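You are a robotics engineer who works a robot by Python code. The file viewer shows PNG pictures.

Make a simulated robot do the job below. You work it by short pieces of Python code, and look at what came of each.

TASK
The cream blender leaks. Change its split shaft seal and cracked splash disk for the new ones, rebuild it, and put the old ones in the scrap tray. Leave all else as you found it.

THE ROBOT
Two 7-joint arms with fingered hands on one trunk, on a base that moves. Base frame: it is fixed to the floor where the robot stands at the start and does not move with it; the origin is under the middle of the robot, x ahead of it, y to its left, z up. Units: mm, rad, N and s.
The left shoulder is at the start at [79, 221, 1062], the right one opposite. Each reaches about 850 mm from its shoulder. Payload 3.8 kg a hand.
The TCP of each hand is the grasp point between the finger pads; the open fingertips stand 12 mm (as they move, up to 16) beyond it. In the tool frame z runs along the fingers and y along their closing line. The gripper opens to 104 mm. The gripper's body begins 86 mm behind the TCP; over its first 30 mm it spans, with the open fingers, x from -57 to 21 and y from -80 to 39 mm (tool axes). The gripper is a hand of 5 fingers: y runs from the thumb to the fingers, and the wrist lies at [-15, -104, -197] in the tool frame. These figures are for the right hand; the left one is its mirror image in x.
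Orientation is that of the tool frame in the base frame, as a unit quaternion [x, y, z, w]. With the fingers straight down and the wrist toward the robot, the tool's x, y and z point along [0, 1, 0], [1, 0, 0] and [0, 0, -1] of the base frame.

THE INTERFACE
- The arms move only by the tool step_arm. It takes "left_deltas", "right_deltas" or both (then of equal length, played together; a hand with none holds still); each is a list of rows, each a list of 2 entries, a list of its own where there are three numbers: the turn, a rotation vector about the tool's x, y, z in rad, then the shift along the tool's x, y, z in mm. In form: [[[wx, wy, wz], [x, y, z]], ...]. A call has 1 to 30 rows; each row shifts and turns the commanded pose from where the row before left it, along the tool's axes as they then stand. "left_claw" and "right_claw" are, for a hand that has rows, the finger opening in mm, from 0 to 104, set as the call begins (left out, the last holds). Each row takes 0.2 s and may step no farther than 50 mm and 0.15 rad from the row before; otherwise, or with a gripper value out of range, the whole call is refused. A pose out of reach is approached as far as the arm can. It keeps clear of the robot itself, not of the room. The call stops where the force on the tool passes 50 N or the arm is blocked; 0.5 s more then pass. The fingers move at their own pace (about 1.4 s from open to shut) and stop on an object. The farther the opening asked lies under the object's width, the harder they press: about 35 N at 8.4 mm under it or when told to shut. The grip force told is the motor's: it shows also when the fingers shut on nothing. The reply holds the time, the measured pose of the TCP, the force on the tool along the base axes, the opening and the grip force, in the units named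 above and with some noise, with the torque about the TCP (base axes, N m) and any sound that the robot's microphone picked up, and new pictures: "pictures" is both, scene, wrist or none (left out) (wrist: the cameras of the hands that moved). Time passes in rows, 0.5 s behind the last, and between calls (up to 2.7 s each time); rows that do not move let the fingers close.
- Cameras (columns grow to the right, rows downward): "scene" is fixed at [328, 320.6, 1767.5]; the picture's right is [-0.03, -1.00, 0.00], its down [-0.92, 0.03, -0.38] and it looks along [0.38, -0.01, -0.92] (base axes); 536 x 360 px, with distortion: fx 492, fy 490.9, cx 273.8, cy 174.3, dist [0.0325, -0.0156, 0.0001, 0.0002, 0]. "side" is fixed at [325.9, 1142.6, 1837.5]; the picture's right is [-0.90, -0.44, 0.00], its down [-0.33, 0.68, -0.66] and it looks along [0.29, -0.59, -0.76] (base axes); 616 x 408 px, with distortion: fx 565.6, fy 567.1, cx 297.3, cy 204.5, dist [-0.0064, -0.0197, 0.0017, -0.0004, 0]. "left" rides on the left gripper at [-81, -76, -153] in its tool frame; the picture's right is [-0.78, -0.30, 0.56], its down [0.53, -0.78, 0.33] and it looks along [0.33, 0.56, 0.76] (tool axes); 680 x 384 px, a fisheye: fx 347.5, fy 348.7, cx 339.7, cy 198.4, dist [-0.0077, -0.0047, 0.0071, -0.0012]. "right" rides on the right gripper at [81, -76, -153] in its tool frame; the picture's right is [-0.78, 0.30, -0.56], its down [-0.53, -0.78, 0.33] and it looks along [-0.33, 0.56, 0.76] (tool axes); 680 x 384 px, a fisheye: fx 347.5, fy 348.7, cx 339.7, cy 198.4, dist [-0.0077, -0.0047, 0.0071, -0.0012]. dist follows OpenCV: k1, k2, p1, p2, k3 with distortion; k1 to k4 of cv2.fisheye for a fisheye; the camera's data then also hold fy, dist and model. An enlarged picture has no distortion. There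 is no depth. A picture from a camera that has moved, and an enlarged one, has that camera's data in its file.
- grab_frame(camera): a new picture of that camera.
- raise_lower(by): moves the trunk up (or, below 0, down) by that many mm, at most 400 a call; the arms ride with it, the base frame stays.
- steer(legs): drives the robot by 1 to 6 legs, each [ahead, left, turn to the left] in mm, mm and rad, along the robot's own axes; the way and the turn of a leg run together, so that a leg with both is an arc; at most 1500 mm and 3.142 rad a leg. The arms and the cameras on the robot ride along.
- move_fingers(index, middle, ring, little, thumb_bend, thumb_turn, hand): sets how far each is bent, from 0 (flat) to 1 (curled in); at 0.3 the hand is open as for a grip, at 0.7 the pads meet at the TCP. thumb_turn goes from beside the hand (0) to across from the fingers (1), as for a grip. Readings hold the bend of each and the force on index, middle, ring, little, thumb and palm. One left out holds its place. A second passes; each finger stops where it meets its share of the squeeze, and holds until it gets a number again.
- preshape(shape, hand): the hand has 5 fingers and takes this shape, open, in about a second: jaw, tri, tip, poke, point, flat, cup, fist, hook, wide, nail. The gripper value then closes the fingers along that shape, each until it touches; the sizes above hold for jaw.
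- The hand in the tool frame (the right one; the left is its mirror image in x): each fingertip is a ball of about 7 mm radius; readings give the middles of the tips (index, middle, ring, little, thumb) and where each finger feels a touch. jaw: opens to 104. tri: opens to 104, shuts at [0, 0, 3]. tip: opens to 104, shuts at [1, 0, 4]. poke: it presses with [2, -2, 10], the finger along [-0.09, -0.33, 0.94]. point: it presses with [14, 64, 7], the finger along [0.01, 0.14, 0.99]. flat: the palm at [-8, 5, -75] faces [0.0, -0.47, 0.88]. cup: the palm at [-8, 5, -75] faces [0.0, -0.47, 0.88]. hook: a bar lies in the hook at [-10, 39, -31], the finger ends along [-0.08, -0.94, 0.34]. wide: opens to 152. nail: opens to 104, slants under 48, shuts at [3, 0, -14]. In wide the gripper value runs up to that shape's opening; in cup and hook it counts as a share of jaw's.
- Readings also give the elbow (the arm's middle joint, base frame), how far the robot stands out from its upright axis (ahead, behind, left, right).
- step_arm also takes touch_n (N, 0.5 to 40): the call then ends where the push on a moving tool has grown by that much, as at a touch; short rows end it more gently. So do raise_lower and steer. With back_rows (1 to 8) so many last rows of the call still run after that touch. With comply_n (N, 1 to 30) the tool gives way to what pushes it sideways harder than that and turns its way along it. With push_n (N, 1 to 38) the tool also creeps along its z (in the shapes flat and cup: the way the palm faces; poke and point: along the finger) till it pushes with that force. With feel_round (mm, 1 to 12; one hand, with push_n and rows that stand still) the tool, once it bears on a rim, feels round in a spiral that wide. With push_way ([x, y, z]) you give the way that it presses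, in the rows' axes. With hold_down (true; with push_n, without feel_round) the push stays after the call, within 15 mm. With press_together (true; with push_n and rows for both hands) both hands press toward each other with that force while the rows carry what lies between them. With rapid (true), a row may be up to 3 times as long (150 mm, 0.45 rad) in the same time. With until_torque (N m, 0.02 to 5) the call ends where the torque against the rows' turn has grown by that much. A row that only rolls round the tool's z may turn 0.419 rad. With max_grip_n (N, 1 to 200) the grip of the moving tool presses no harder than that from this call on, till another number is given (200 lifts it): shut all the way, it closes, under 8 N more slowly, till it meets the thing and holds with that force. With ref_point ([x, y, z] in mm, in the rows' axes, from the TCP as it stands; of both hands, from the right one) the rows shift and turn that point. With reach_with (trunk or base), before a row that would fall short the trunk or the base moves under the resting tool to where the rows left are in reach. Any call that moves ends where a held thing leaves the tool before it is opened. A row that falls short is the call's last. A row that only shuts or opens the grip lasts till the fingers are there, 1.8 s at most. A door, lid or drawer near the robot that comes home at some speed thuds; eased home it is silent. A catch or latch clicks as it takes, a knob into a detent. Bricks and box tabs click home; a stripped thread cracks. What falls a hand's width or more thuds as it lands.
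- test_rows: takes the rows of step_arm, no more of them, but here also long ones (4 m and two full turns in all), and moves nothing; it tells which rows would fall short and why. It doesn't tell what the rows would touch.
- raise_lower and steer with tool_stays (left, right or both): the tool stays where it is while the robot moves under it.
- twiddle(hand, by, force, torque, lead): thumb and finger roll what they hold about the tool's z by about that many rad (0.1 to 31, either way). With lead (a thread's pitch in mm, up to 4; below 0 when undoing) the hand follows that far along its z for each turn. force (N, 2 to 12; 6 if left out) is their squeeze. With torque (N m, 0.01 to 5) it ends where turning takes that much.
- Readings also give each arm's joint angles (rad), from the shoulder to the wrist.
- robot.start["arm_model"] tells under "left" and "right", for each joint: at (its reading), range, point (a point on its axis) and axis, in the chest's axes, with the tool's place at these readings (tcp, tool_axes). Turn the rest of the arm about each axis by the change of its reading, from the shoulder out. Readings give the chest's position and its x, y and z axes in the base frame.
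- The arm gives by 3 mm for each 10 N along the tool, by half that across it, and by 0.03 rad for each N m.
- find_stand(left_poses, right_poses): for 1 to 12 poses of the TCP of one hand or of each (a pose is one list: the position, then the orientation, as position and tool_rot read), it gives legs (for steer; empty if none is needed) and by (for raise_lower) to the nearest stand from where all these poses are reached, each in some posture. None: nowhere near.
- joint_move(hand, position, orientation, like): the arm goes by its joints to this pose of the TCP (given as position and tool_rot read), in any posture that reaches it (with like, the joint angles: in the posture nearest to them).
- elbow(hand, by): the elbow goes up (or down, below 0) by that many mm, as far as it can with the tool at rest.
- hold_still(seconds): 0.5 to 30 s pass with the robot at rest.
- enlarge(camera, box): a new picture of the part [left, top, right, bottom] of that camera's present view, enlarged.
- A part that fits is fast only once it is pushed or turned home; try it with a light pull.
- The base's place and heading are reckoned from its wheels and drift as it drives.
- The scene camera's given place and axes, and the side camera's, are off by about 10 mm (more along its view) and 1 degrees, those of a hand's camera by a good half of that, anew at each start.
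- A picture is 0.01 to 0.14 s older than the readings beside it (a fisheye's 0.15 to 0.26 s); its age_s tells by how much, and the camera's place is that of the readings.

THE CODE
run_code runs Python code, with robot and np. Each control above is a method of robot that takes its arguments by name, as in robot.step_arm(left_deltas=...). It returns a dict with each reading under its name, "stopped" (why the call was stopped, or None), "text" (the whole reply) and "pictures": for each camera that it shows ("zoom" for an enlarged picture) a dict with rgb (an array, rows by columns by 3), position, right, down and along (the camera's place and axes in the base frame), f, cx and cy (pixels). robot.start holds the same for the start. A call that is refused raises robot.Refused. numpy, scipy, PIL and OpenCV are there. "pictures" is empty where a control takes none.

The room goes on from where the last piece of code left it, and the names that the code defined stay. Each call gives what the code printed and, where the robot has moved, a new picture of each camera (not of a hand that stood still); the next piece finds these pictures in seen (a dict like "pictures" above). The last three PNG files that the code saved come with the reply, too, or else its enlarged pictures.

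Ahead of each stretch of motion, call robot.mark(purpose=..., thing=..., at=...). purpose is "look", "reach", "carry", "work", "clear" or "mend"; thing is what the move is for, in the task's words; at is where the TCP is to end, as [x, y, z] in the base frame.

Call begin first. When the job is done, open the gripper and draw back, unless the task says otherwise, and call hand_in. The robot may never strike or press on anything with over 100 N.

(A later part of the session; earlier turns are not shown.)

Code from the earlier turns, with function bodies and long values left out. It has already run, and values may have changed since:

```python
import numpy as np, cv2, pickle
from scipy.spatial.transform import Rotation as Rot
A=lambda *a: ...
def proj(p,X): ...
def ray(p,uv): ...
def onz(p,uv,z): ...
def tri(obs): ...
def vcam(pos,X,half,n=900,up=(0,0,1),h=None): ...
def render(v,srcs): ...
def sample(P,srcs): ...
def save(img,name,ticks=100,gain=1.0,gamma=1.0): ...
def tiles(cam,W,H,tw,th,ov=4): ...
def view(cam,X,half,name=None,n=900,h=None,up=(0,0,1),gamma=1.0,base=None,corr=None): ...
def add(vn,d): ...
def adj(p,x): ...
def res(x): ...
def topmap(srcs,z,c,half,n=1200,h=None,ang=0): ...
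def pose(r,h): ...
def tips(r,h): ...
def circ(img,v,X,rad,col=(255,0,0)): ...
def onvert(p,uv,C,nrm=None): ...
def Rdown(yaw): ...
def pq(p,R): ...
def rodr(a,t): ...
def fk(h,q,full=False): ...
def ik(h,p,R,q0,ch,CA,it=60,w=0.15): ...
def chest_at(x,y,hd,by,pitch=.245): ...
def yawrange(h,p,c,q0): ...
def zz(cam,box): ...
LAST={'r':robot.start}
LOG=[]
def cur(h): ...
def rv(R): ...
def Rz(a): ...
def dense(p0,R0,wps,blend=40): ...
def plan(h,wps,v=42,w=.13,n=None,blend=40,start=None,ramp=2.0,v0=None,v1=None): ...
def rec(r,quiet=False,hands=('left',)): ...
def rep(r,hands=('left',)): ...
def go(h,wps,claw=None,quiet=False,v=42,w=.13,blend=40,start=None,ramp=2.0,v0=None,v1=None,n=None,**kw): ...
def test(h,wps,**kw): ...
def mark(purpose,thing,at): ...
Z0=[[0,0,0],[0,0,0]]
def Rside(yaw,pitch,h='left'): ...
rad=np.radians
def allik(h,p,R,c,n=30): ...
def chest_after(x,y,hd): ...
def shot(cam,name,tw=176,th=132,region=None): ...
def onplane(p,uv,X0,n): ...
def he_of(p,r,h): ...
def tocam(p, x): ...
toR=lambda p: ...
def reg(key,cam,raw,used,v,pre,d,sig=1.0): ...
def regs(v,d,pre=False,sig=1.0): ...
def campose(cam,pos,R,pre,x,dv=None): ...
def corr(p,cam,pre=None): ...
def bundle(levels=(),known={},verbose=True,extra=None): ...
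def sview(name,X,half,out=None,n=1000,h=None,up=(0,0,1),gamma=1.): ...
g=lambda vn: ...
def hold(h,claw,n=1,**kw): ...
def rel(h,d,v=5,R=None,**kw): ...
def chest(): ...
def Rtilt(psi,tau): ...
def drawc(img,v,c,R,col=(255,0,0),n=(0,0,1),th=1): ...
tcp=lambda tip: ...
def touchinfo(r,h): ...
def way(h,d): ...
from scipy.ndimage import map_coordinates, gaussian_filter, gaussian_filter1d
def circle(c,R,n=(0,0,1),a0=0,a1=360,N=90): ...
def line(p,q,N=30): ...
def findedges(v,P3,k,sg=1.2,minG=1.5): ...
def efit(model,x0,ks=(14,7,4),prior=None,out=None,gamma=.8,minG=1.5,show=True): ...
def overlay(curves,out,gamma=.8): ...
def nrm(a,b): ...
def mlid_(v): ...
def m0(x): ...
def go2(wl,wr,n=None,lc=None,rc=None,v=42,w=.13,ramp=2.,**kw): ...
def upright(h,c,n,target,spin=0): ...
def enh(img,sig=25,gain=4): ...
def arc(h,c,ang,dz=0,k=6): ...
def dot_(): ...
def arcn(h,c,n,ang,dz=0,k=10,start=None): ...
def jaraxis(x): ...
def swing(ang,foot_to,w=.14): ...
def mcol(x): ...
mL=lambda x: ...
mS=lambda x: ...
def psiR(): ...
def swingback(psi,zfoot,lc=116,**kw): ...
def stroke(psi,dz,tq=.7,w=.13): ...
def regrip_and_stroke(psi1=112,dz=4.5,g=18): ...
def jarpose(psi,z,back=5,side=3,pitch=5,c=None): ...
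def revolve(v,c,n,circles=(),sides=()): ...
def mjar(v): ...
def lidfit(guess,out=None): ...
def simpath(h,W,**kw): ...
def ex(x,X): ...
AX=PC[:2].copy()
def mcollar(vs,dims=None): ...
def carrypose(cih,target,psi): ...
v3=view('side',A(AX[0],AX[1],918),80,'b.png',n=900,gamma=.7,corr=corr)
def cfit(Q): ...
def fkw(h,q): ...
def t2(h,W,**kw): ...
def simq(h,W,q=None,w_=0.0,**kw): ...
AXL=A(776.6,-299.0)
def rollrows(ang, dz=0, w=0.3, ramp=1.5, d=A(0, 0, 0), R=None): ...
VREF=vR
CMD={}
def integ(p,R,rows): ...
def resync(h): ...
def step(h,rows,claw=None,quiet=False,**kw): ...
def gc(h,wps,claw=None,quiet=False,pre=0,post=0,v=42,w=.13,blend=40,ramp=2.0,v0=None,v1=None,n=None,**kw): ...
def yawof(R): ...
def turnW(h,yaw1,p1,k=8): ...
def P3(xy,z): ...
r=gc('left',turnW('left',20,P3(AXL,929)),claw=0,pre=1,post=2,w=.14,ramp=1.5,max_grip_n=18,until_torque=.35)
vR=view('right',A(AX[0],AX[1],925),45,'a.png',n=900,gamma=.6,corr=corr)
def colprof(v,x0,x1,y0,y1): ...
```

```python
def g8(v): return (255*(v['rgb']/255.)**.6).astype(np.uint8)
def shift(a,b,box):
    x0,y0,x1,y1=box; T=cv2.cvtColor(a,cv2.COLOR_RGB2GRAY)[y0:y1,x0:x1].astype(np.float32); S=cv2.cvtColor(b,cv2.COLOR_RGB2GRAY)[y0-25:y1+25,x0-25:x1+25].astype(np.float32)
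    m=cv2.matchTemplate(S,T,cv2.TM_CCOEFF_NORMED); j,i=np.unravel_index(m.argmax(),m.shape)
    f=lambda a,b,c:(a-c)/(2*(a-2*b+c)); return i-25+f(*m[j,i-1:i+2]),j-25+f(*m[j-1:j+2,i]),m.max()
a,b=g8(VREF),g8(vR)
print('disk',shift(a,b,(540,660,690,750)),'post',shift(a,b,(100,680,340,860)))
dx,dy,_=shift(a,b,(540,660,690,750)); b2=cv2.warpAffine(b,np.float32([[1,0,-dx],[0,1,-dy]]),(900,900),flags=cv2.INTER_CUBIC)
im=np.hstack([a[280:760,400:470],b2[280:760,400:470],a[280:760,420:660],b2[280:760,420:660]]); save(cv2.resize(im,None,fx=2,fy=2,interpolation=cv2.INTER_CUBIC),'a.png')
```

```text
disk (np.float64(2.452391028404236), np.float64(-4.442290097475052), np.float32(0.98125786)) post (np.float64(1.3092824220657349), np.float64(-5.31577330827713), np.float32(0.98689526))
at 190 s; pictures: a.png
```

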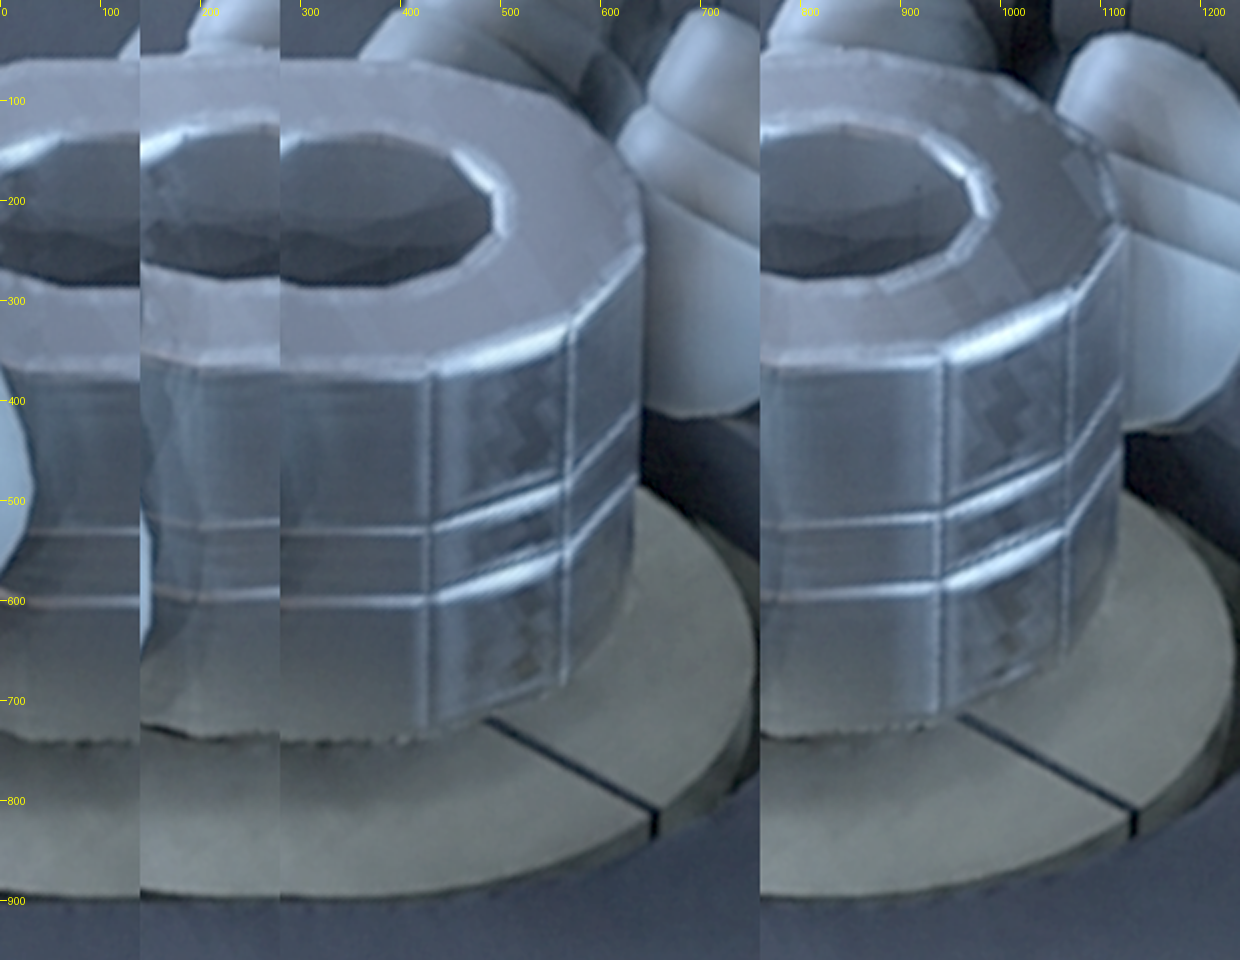

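```python
CMD['left']=(A(778.2,-298.6,926.7),CMD['left'][1])
def rollto(h,yaw1,p1,w=.2,ramp=1.5):
    p0,R0=CMD[h]; ang=rad(yaw1-yawof(R0)); d=A(p1)-p0
    T=abs(ang)/w; N=max(2,int(np.ceil(T+ramp))); t=np.linspace(0,N,N*20+1); vel=np.minimum(1,np.minimum(t,N-t)/min(ramp,N/2))+1e-9
    u=np.r_[0,np.cumsum((vel[1:]+vel[:-1])/2)]; u=np.diff(u[::20]/u[-1]); rows=[]; R=R0.copy()
    for x in u:
        rows.append([[0.,0.,float(-ang*x)],[float(k) for k in R.T@(d*x)]]); R=R@Rz(-ang*x)
    return rows
TURN=175
def unscrew(z0,z1,y0=-112,y1=20,g=16,op=40):
    global TURN
    step('left',[Z0]+rollto('left',y0,P3(AXL,z0),w=.24),claw=op)
    r=step('left',[Z0]+rollto('left',y1,P3(AXL,z1),w=.2)+[Z0,Z0],claw=0,max_grip_n=g,until_torque=.35); TURN+=y1-y0
    print(TURN,r['left_mean force']); return r
mark('work','drive coupler',P3(AXL,930))
r=unscrew(927.5,930.5)
vR=view('right',A(AX[0],AX[1],925),45,'a.png',n=900,gamma=.6,corr=corr)
```

```text
L t195 p [ 776.3 -298.5  927.9] yaw -111.8 z [-0.005, 0.007, -1.0] F [0.4, -0.5, 0.2] T [-0.02, 0.0, -0.01] w 40.9 g 0.1 ff [0.0, 0.0, 0.0, 0.0, 0.0, 0.0]
L t200 p [ 775.3 -299.1  927.9] yaw 20.4 z [-0.002, 0.001, -1.0] F [-0.3, -0.4, -2.2] T [0.02, -0.01, -0.01] w 21.9 g 16.3 ff [7.0, 7.9, 0.0, 0.1, 14.5, 0.1]
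307 [-1.04, 0.41, -2.04]
at 200 s; pictures: scene, side, a.png
```

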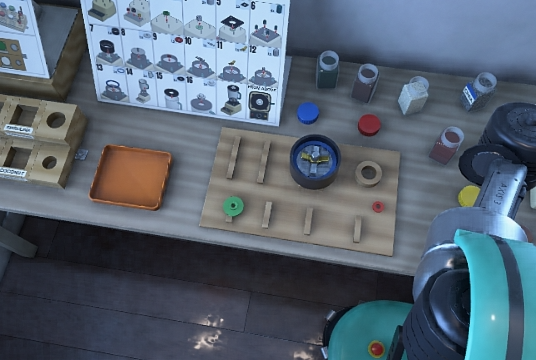

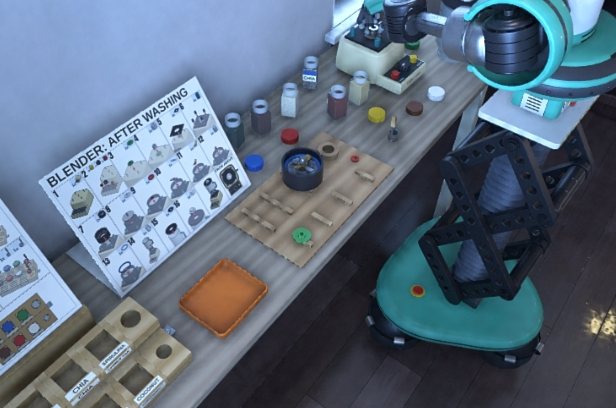

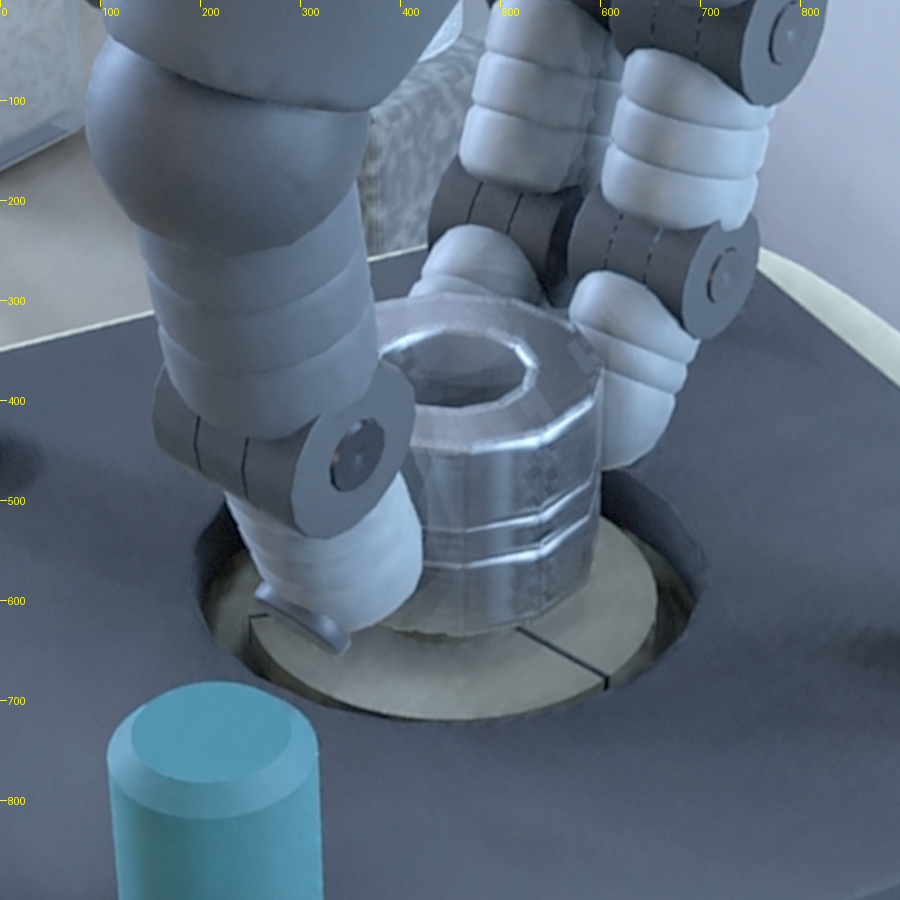

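```python
def rise(v):
    a,b=g8(VREF),g8(v); dx,dy,c=shift(a,b,(540,660,690,750))
    g=gaussian_filter(b.mean(2),1.2); x=int(round(455+dx)); pr=g[470:640,x-12:x+12].mean(1); d2=-gaussian_filter1d(pr,2,order=2)
    sc=d2[:-35]+d2[35:]; y=470+sc.argmax()-dy
    return round((546-y)/10/np.cos(rad(33)),2),round(c,2)
print(rise(VREF),rise(vR))
r=unscrew(928,931.5)
vR=view('right',A(AX[0],AX[1],925),45,'a.png',n=900,gamma=.6,corr=corr); print(rise(vR))
```

```text
(np.float64(0.12), np.float32(1.0)) (np.float64(0.88), np.float32(0.98))
L t204 p [ 775.9 -299.5  928.7] yaw -112.0 z [-0.001, 0.006, -1.0] F [-0.1, 0.0, 0.2] T [0.02, -0.01, 0.0] w 39.5 g 0.0 ff [0.0, 0.0, 0.0, 0.0, 0.0, 0.0]
L t208 p [ 774.8 -300.6  930.4] yaw 20.4 z [-0.004, 0.008, -1.0] F [1.4, -3.2, -4.0] T [-0.03, -0.03, 0.0] w 20.2 g 16.4 ff [9.2, 6.7, 0.0, 0.0, 14.9, 0.0]
439 [0.83, -3.37, -3.2]
Traceback (most recent call last):
  File "code107", line 8, in <module>
    vR=view('right',A(AX[0],AX[1],925),45,'a.png',n=900,gamma=.6,corr=corr); print(rise(vR))
                                                                                   ~~~~^^^^
  File "code107", line 2, in rise
    a,b=g8(VREF),g8(v); dx,dy,c=shift(a,b,(540,660,690,750))
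                                ~~~~~^^^^^^^^^^^^^^^^^^^^^^^
  File "code105", line 5, in shift
    f=lambda a,b,c:(a-c)/(2*(a-2*b+c)); return i-25+f(*m[j,i-1:i+2]),j-25+f(*m[j-1:j+2,i]),m.max()
                                                                          ~^^^^^^^^^^^^^^^
TypeError: shift.<locals>.<lambda>() missing 3 required positional arguments: 'a', 'b', and 'c'
at 208 s; pictures: scene, side, a.png
```

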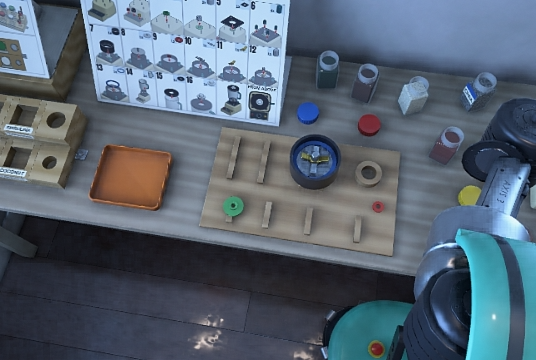

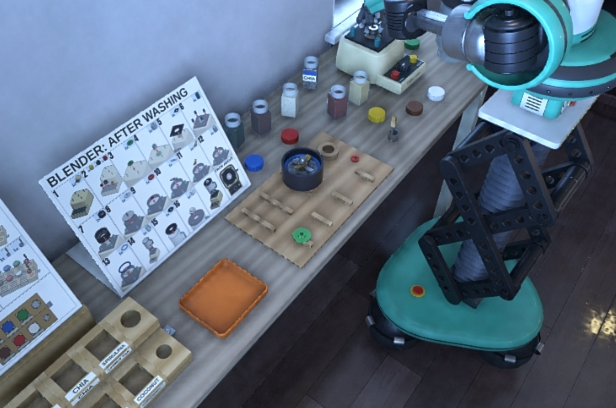

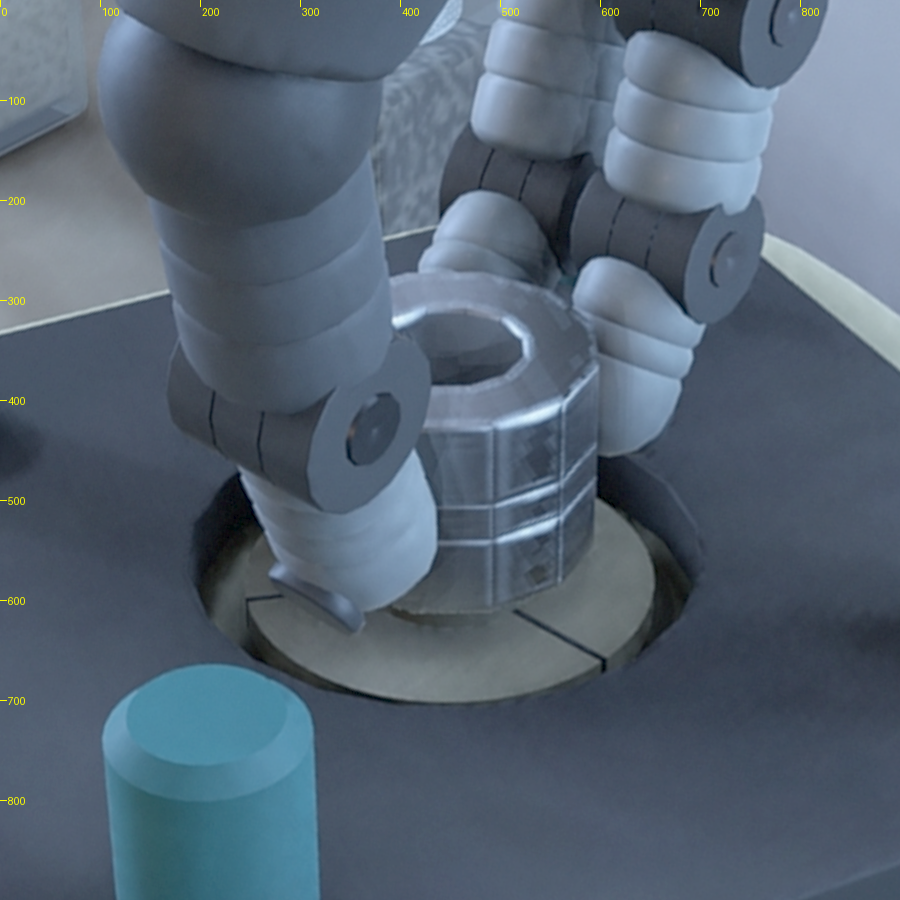

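```python
def shift(a,b,box,k=60):
    x0,y0,x1,y1=box; T=cv2.cvtColor(a,cv2.COLOR_RGB2GRAY)[y0:y1,x0:x1].astype(np.float32); S=np.pad(cv2.cvtColor(b,cv2.COLOR_RGB2GRAY),k,mode='edge')[y0:y1+2*k,x0:x1+2*k].astype(np.float32)
    m=cv2.matchTemplate(S,T,cv2.TM_CCOEFF_NORMED); j,i=np.unravel_index(m[1:-1,1:-1].argmax(),(m.shape[0]-2,m.shape[1]-2)); j+=1;i+=1
    f=lambda a,b,c:(a-c)/(2*(a-2*b+c)); return i-k+f(*m[j,i-1:i+2]),j-k+f(*m[j-1:j+2,i]),m.max()
print(rise(vR),shift(g8(VREF),g8(vR),(540,660,690,750)))
for l in LOG[-6:]: print(l['right_position'],l['right_tool_rot'],l['chest position'],l['right_joint angles'])
r=unscrew(928.5,932)
vR=view('right',A(AX[0],AX[1],925),45,'a.png',n=900,gamma=.6,corr=corr); print(rise(vR),shift(g8(VREF),g8(vR),(540,660,690,750)))
```

```text
(np.float64(1.56), np.float32(0.99)) (np.float64(-3.5325027406215668), np.float64(-25.955432321876287), np.float32(0.98627335))
[756.4, -455.2, 955.0] [0.339, 0.931, 0.125, 0.046] [280.4, -57.6, 1260.2] [-1.059, 2.433, 0.239, 1.354, -2.58, -0.791, -2.082]
[756.2, -455.3, 955.1] [0.339, 0.931, 0.125, 0.046] [280.1, -57.7, 1260.1] [-1.058, 2.433, 0.239, 1.354, -2.58, -0.791, -2.082]
[756.4, -455.4, 954.9] [0.339, 0.931, 0.125, 0.046] [280.5, -57.8, 1260.0] [-1.058, 2.433, 0.239, 1.354, -2.58, -0.791, -2.082]
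[756.5, -455.0, 955.0] [0.339, 0.931, 0.125, 0.046] [280.7, -58.3, 1259.9] [-1.061, 2.433, 0.241, 1.353, -2.58, -0.791, -2.084]
[756.5, -455.2, 955.0] [0.339, 0.931, 0.125, 0.046] [280.8, -58.6, 1259.7] [-1.054, 2.433, 0.239, 1.356, -2.581, -0.791, -2.08]
[756.7, -455.7, 956.3] [0.339, 0.931, 0.125, 0.045] [280.3, -58.2, 1260.7] [-1.061, 2.433, 0.241, 1.353, -2.58, -0.791, -2.082]
L t212 p [ 776.1 -299.2  929. ] yaw -112.0 z [-0.005, 0.005, -1.0] F [-0.4, -0.8, -0.5] T [0.01, 0.01, -0.02] w 38.5 g 0.0 ff [0.0, 0.0, 0.0, 0.0, 0.0, 0.0]
L t216 p [ 776.  -300.   931.5] yaw 20.8 z [-0.004, 0.008, -1.0] F [0.8, -4.3, -1.7] T [-0.01, 0.02, -0.06] w 22.0 g 16.1 ff [8.9, 6.8, 0.0, 0.1, 13.8, 0.0]
571 [1.61, -3.35, -3.13]
(np.float64(1.88), np.float32(0.98)) (np.float64(-0.07040637731552124), np.float64(-23.214573696255684), np.float32(0.9783943))
at 217 s; pictures: scene, side, a.png
```

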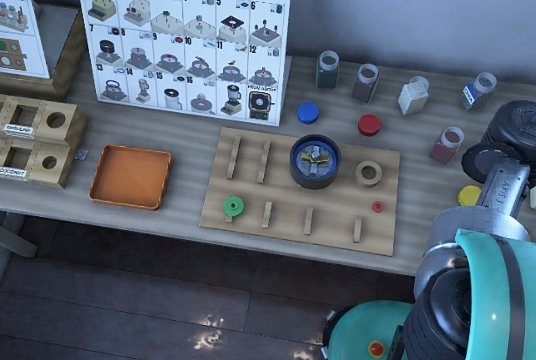

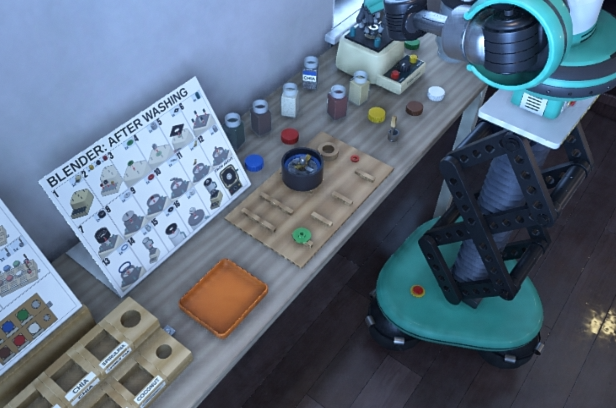

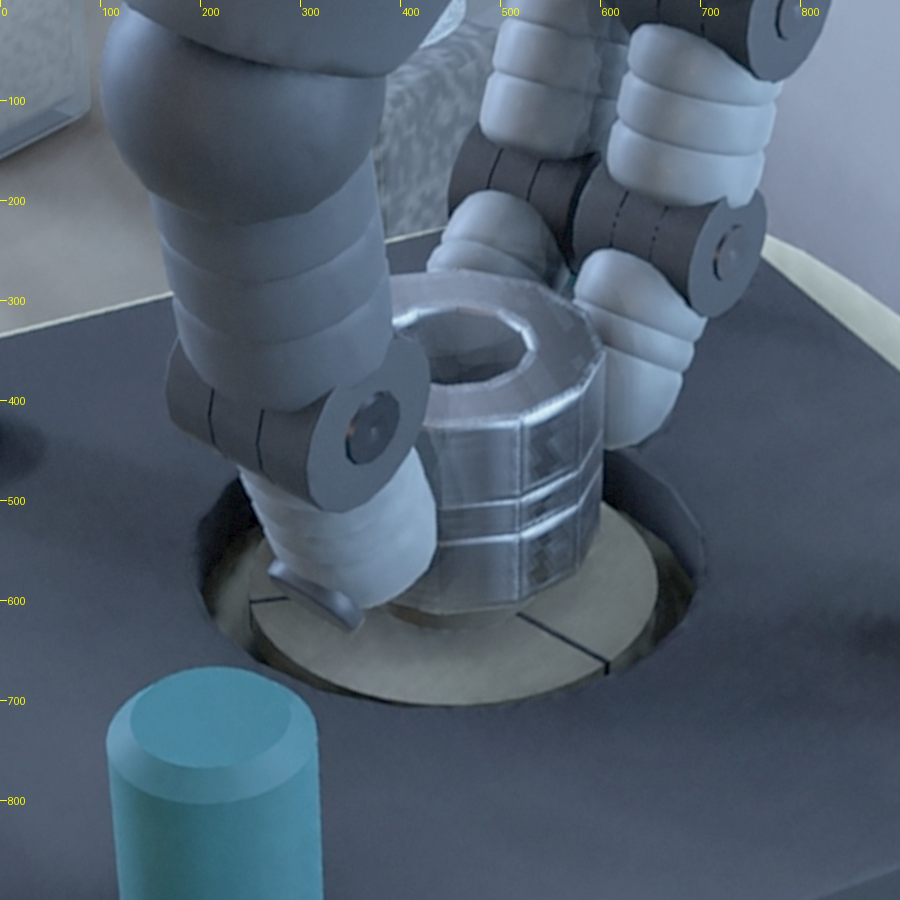

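```python
print([l['robot x, y, heading'] for l in LOG[-12:]])
AXL=A(777.0,-298.3)
r=unscrew(929,932.5)
vR=view('right',A(AX[0],AX[1],925),45,'a.png',n=900,gamma=.6,corr=corr); print(rise(vR),shift(g8(VREF),g8(vR),(540,660,690,750)))
```

```text
[[295.0, -58.5, -0.24], [295.0, -58.4, -0.24], [294.9, -58.4, -0.24], [295.0, -58.4, -0.24], [295.0, -58.5, -0.24], [295.0, -58.5, -0.24], [295.0, -58.5, -0.24], [295.0, -58.4, -0.24], [295.0, -58.5, -0.24], [295.0, -58.4, -0.24], [295.0, -58.5, -0.24], [295.0, -58.4, -0.24]]
L t221 p [ 775.9 -296.6  929.1] yaw -111.7 z [-0.006, 0.003, -1.0] F [0.0, 0.7, -0.1] T [-0.03, 0.02, 0.01] w 39.8 g 0.0 ff [0.1, 0.0, 0.0, 0.0, 0.0, 0.0]
L t225 p [ 776.  -300.   931.4] yaw 20.4 z [-0.002, 0.004, -1.0] F [1.2, -6.9, -4.9] T [-0.08, 0.02, -0.03] w 21.8 g 15.9 ff [8.7, 6.7, 0.0, 0.0, 14.4, 0.1]
703 [0.67, -6.43, -4.89]
(np.float64(2.38), np.float32(0.98)) (np.float64(-3.346778988838196), np.float64(-26.060084030032158), np.float32(0.9765131))
at 225 s; pictures: scene, side, a.png
```

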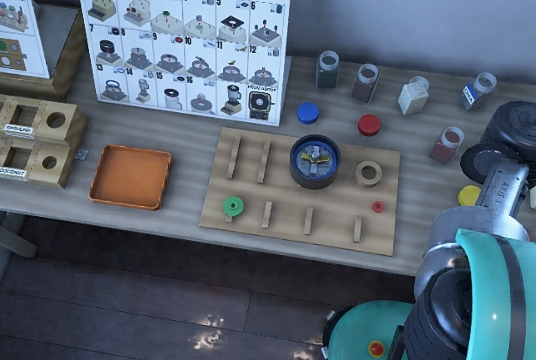

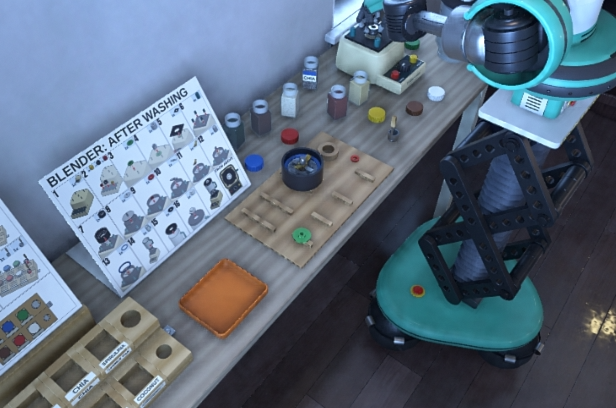

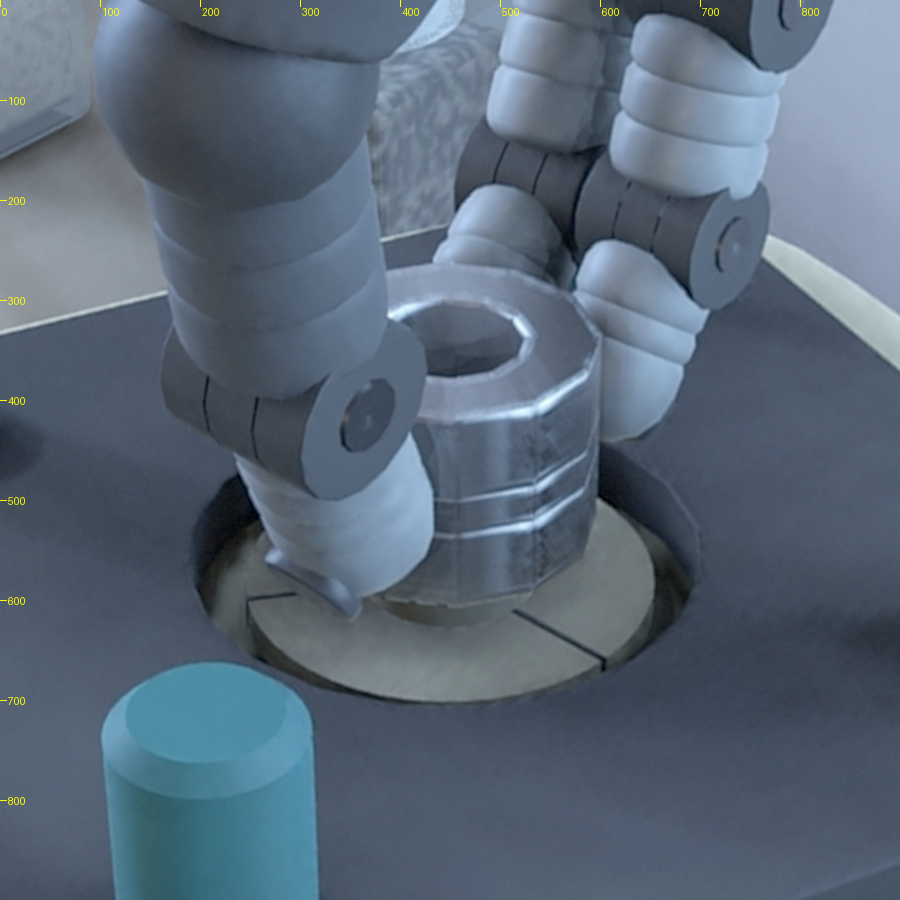

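```python
v4=view('side',A(AX[0],AX[1],918),80,n=900,gamma=.7,corr=corr)
a,b=g8(v3),g8(v4)
print(shift(a,b,(480,640,760,800)),shift(a,b,(20,500,300,680)),'bg',shift(a,b,(20,20,300,260)))
save(np.hstack([a,b]),'a.png')
vL=view('left',A(AX[0],AX[1],915),75,'b.png',n=1000,gamma=.6,corr=corr)
im=g8(vL).copy()
POSTS=A([(744.6,-246.9),(725.6,-331.8),(810.5,-350.5),(829.4,-265.4)])
for q in POSTS: drawc(im,vL,P3(q,936.3),6); drawc(im,vL,P3(q,911),7.7)
drawc(im,vL,P3((777.2,-298.6),907.3),21.3); drawc(im,vL,P3((777.2,-298.6),935.1),15)
save(im,'b.png')
```

```text
(np.float64(-0.24518294632434845), np.float64(-0.20047888159751892), np.float32(0.9956733)) (np.float64(0.17834997177124023), np.float64(-0.15025953948497772), np.float32(0.98767614)) bg (np.float64(-59.72221785783768), np.float64(49.670490086078644), np.float32(0.4773319))
at 225 s; pictures: a.png, b.png
```

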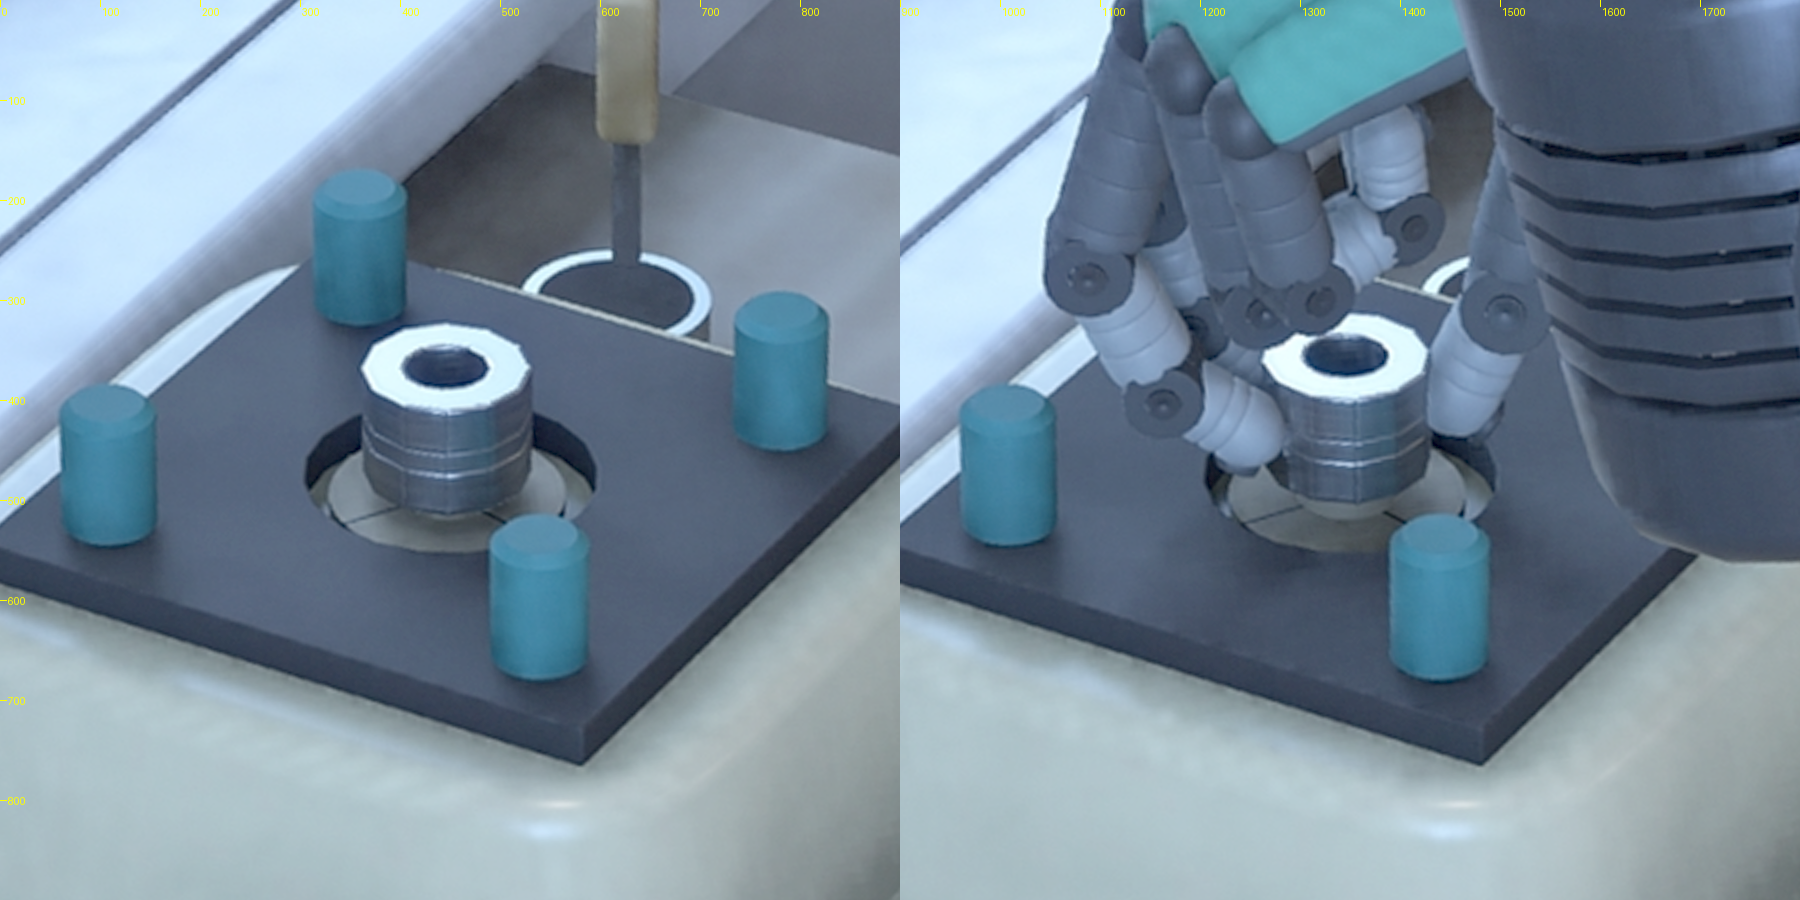

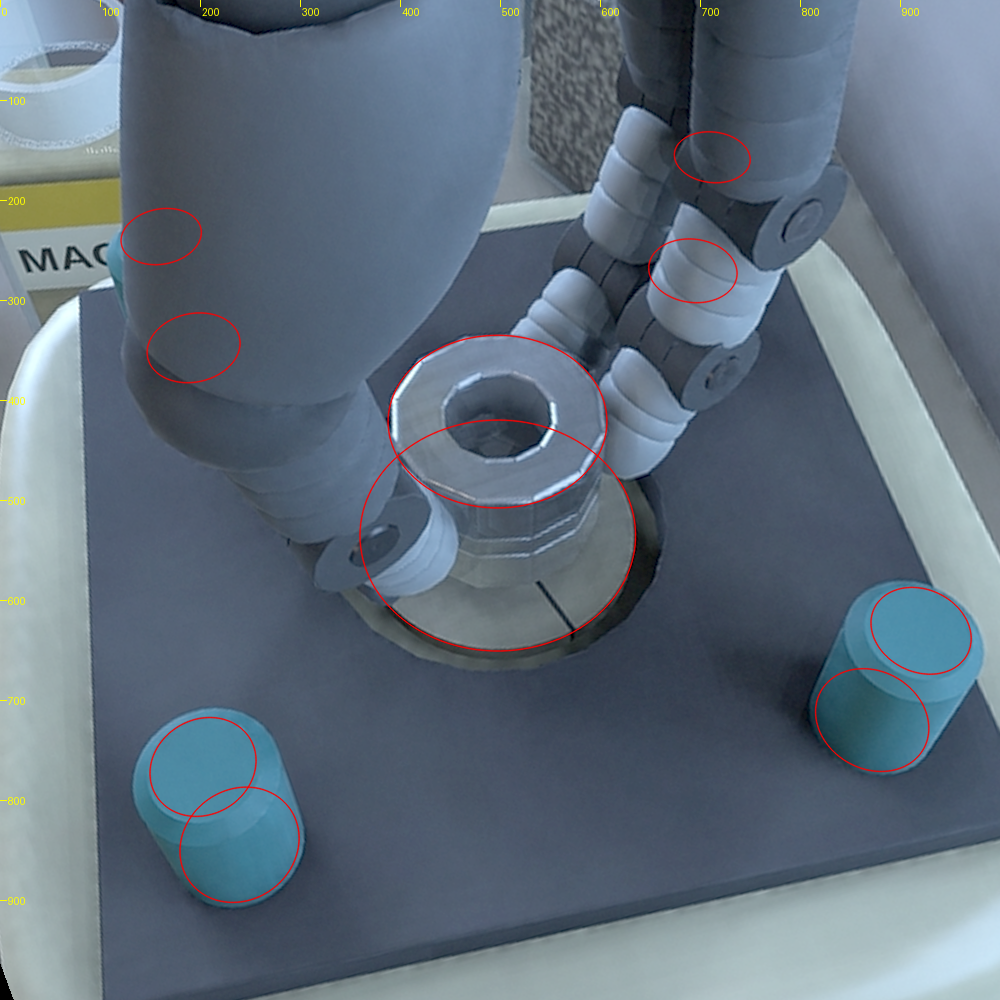

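```python
AXL=A(776.8,-299.4)
r=unscrew(929.3,932.8)
vR=view('right',A(AX[0],AX[1],925),45,'a.png',n=900,gamma=.6,corr=corr); print(rise(vR),shift(g8(VREF),g8(vR),(540,660,690,750)))
```

```text
L t230 p [ 775.4 -298.5  930.2] yaw -112.0 z [-0.002, 0.002, -1.0] F [0.4, -0.3, 0.1] T [0.03, -0.02, 0.01] w 39.0 g 0.1 ff [0.0, 0.1, 0.0, 0.1, 0.1, 0.0]
L t234 p [ 776.4 -301.3  932.1] yaw 20.4 z [-0.006, 0.009, -1.0] F [0.3, -2.1, -5.0] T [0.01, -0.03, -0.01] w 20.2 g 15.8 ff [7.3, 6.9, 0.0, 0.0, 13.4, 0.0]
835 [0.59, -2.02, -6.1]
(np.float64(2.91), np.float32(0.98)) (np.float64(1.2711647748947144), np.float64(-26.61622741818428), np.float32(0.97848797))
at 234 s; pictures: scene, side, a.png
```

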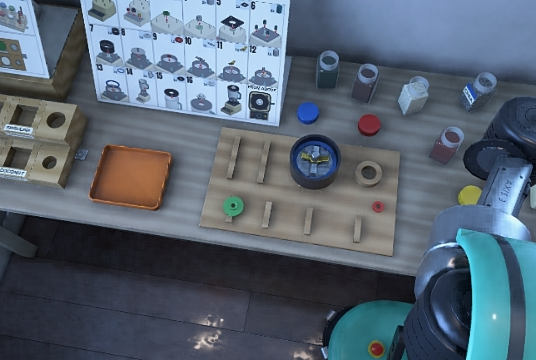

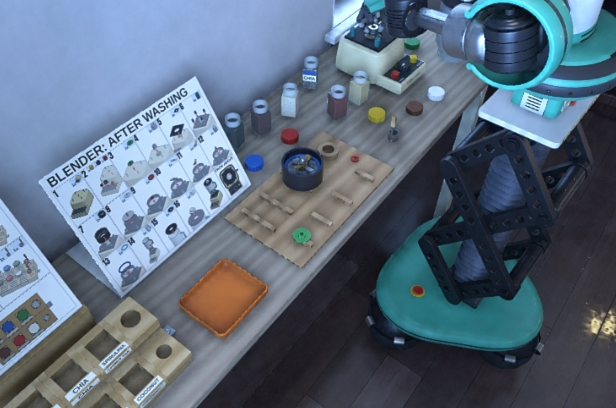

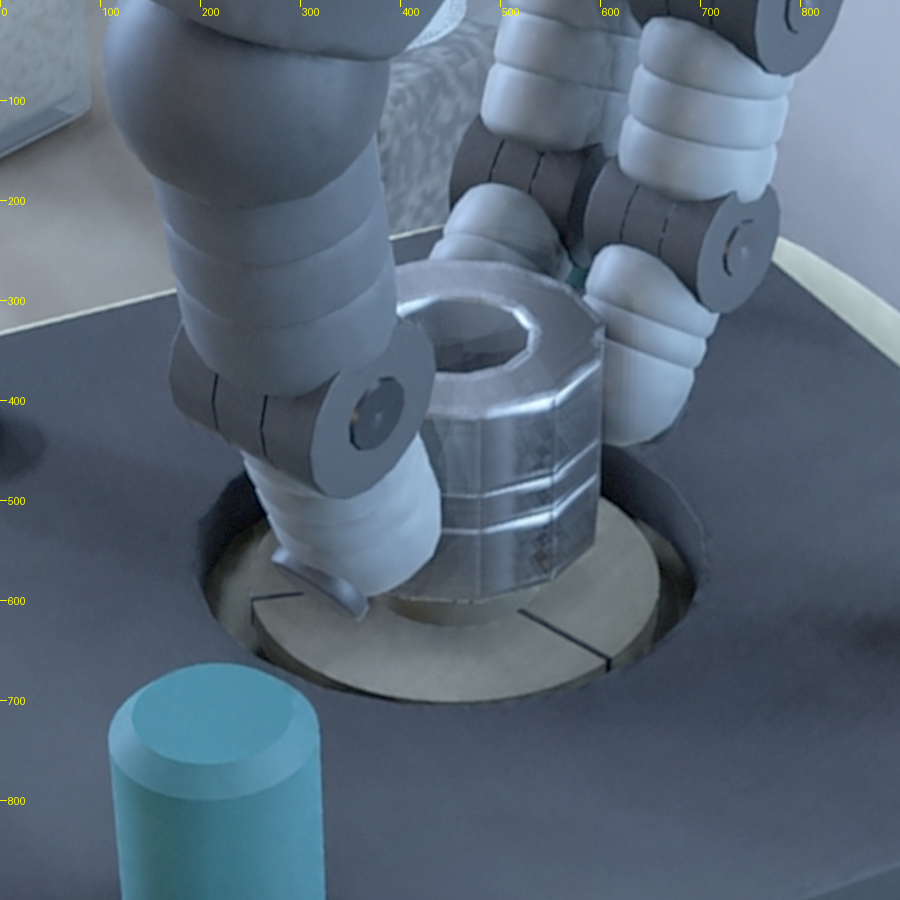

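```python
last=2.91
for k in range(3):
    z0=926.6+last
    r=unscrew(z0,z0+3.2)
    vR=view('right',A(AX[0],AX[1],925),45,'a.png',n=900,gamma=.6,corr=corr); h_=rise(vR)[0]; print('rise',h_)
    if h_-last>.85 or h_-last<.1 or r['left_mean force'][2]>-1.8 or r['stopped']: break
    last=h_
```

```text
L t238 p [ 776.3 -300.5  930.2] yaw -111.6 z [-0.006, 0.001, -1.0] F [0.3, 1.0, 0.0] T [-0.02, 0.02, -0.01] w 40.0 g 0.1 ff [0.0, 0.0, 0.0, 0.0, 0.0, 0.1]
L t242 p [ 777.1 -297.6  932.2] yaw 20.4 z [-0.002, 0.004, -1.0] F [-2.0, -0.7, -4.1] T [-0.03, 0.04, -0.04] w 20.4 g 16.4 ff [7.8, 6.5, 0.0, 0.1, 14.5, 0.0]
967 [-1.72, -0.77, -4.05]
rise 3.35
L t247 p [ 776.2 -299.   930.9] yaw -111.9 z [-0.005, 0.007, -1.0] F [-0.3, 0.8, -1.1] T [0.02, 0.0, -0.01] w 39.8 g 0.1 ff [0.0, 0.0, 0.1, 0.0, 0.2, 0.1]
L t251 p [ 777.7 -298.9  932.7] yaw 20.1 z [0.001, 0.004, -1.0] F [-2.6, 0.8, -3.6] T [-0.01, 0.03, -0.05] w 20.1 g 16.3 ff [7.6, 6.2, 0.0, 0.0, 15.2, 0.1]
1099 [-2.88, 1.38, -4.38]
rise 3.7
L t256 p [ 776.4 -301.   930.8] yaw -111.7 z [-0.005, 0.005, -1.0] F [-0.5, 0.4, 0.6] T [-0.02, -0.01, 0.01] w 38.3 g 0.2 ff [0.0, 0.0, 0.0, 0.0, 0.0, 0.1]
L t260 p [ 776.2 -299.   934.2] yaw 20.1 z [-0.005, 0.006, -1.0] F [0.3, 0.9, -6.5] T [-0.02, 0.03, -0.03] w 20.4 g 16.1 ff [10.1, 6.6, 0.1, 0.0, 14.3, 0.1]
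1231 [0.54, 0.73, -5.89]
rise 4.02
at 260 s; pictures: scene, side, a.png
```

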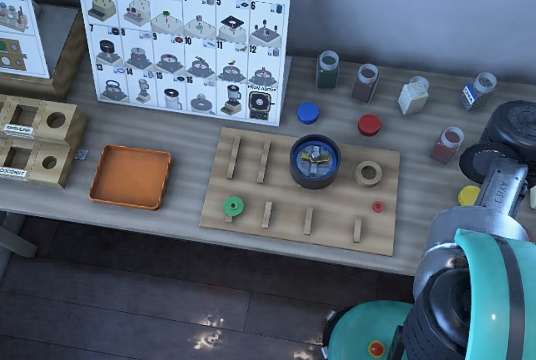

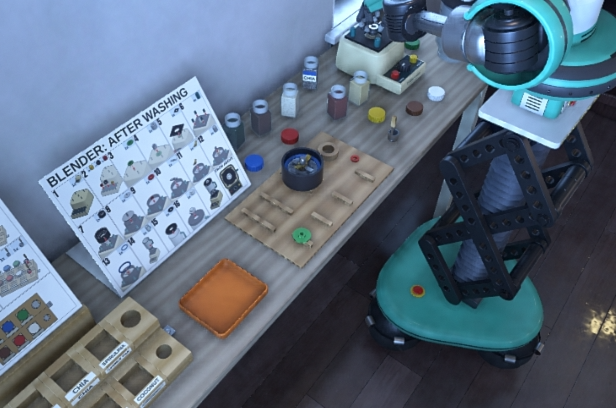

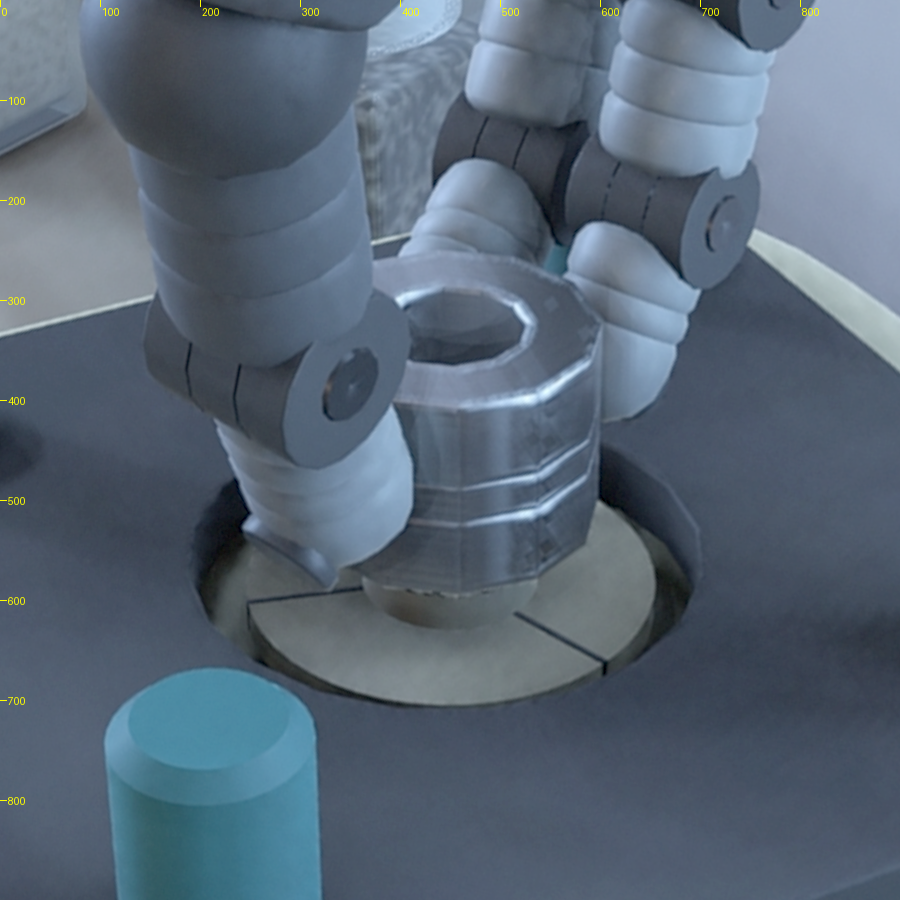

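```python
Rt=Rdown(rad(-14)); Pt=P3((777.2,-298.7),930.5)+1.0*Rt[:,0]
mark('work','drive coupler',Pt)
r=step('left',[Z0]+rollto('left',-14,Pt,w=.15),claw=44)
r=rec(robot.preshape(shape='tip',hand='left')); print(r['left_fingertips'],r['left_bend'])
print(tips(r,'left'))
vR=view('right',A(AX[0],AX[1],935),80,'a.png',n=1000,gamma=.6,corr=corr)
```

```text
L t263 p [ 778.5 -298.2  933.5] yaw -13.6 z [0.002, 0.007, -1.0] F [0.6, -0.1, -0.1] T [0.0, -0.02, 0.0] w 44.2 g 0.1 ff [0.0, 0.0, 0.1, 0.0, 0.0, 0.0]
L t264 p [ 778.  -298.4  933.4] yaw -13.5 z [0.001, 0.006, -1.0] F [1.1, 0.3, -0.9] T [0.02, -0.02, 0.02] w 93.9 g 0.0 ff [0.0, 0.1, 0.0, 0.0, 0.1, 0.0]
[[-1.0, 55.0, 4.0], [9.0, -3.2, -43.2], [25.3, -6.4, -55.2], [35.8, -7.6, -62.2], [-0.1, -59.9, 1.5]] [0.32, 0.9, 0.95, 0.96, 0.34, 0.98]
[[ 831.25 -312.18  929.36]
 [ 776.96 -289.14  976.65]
 [ 777.64 -272.62  988.75]
 [ 778.92 -262.16  995.81]
 [ 719.73 -284.52  931.94]]
at 264 s; pictures: scene, left, side, a.png
```

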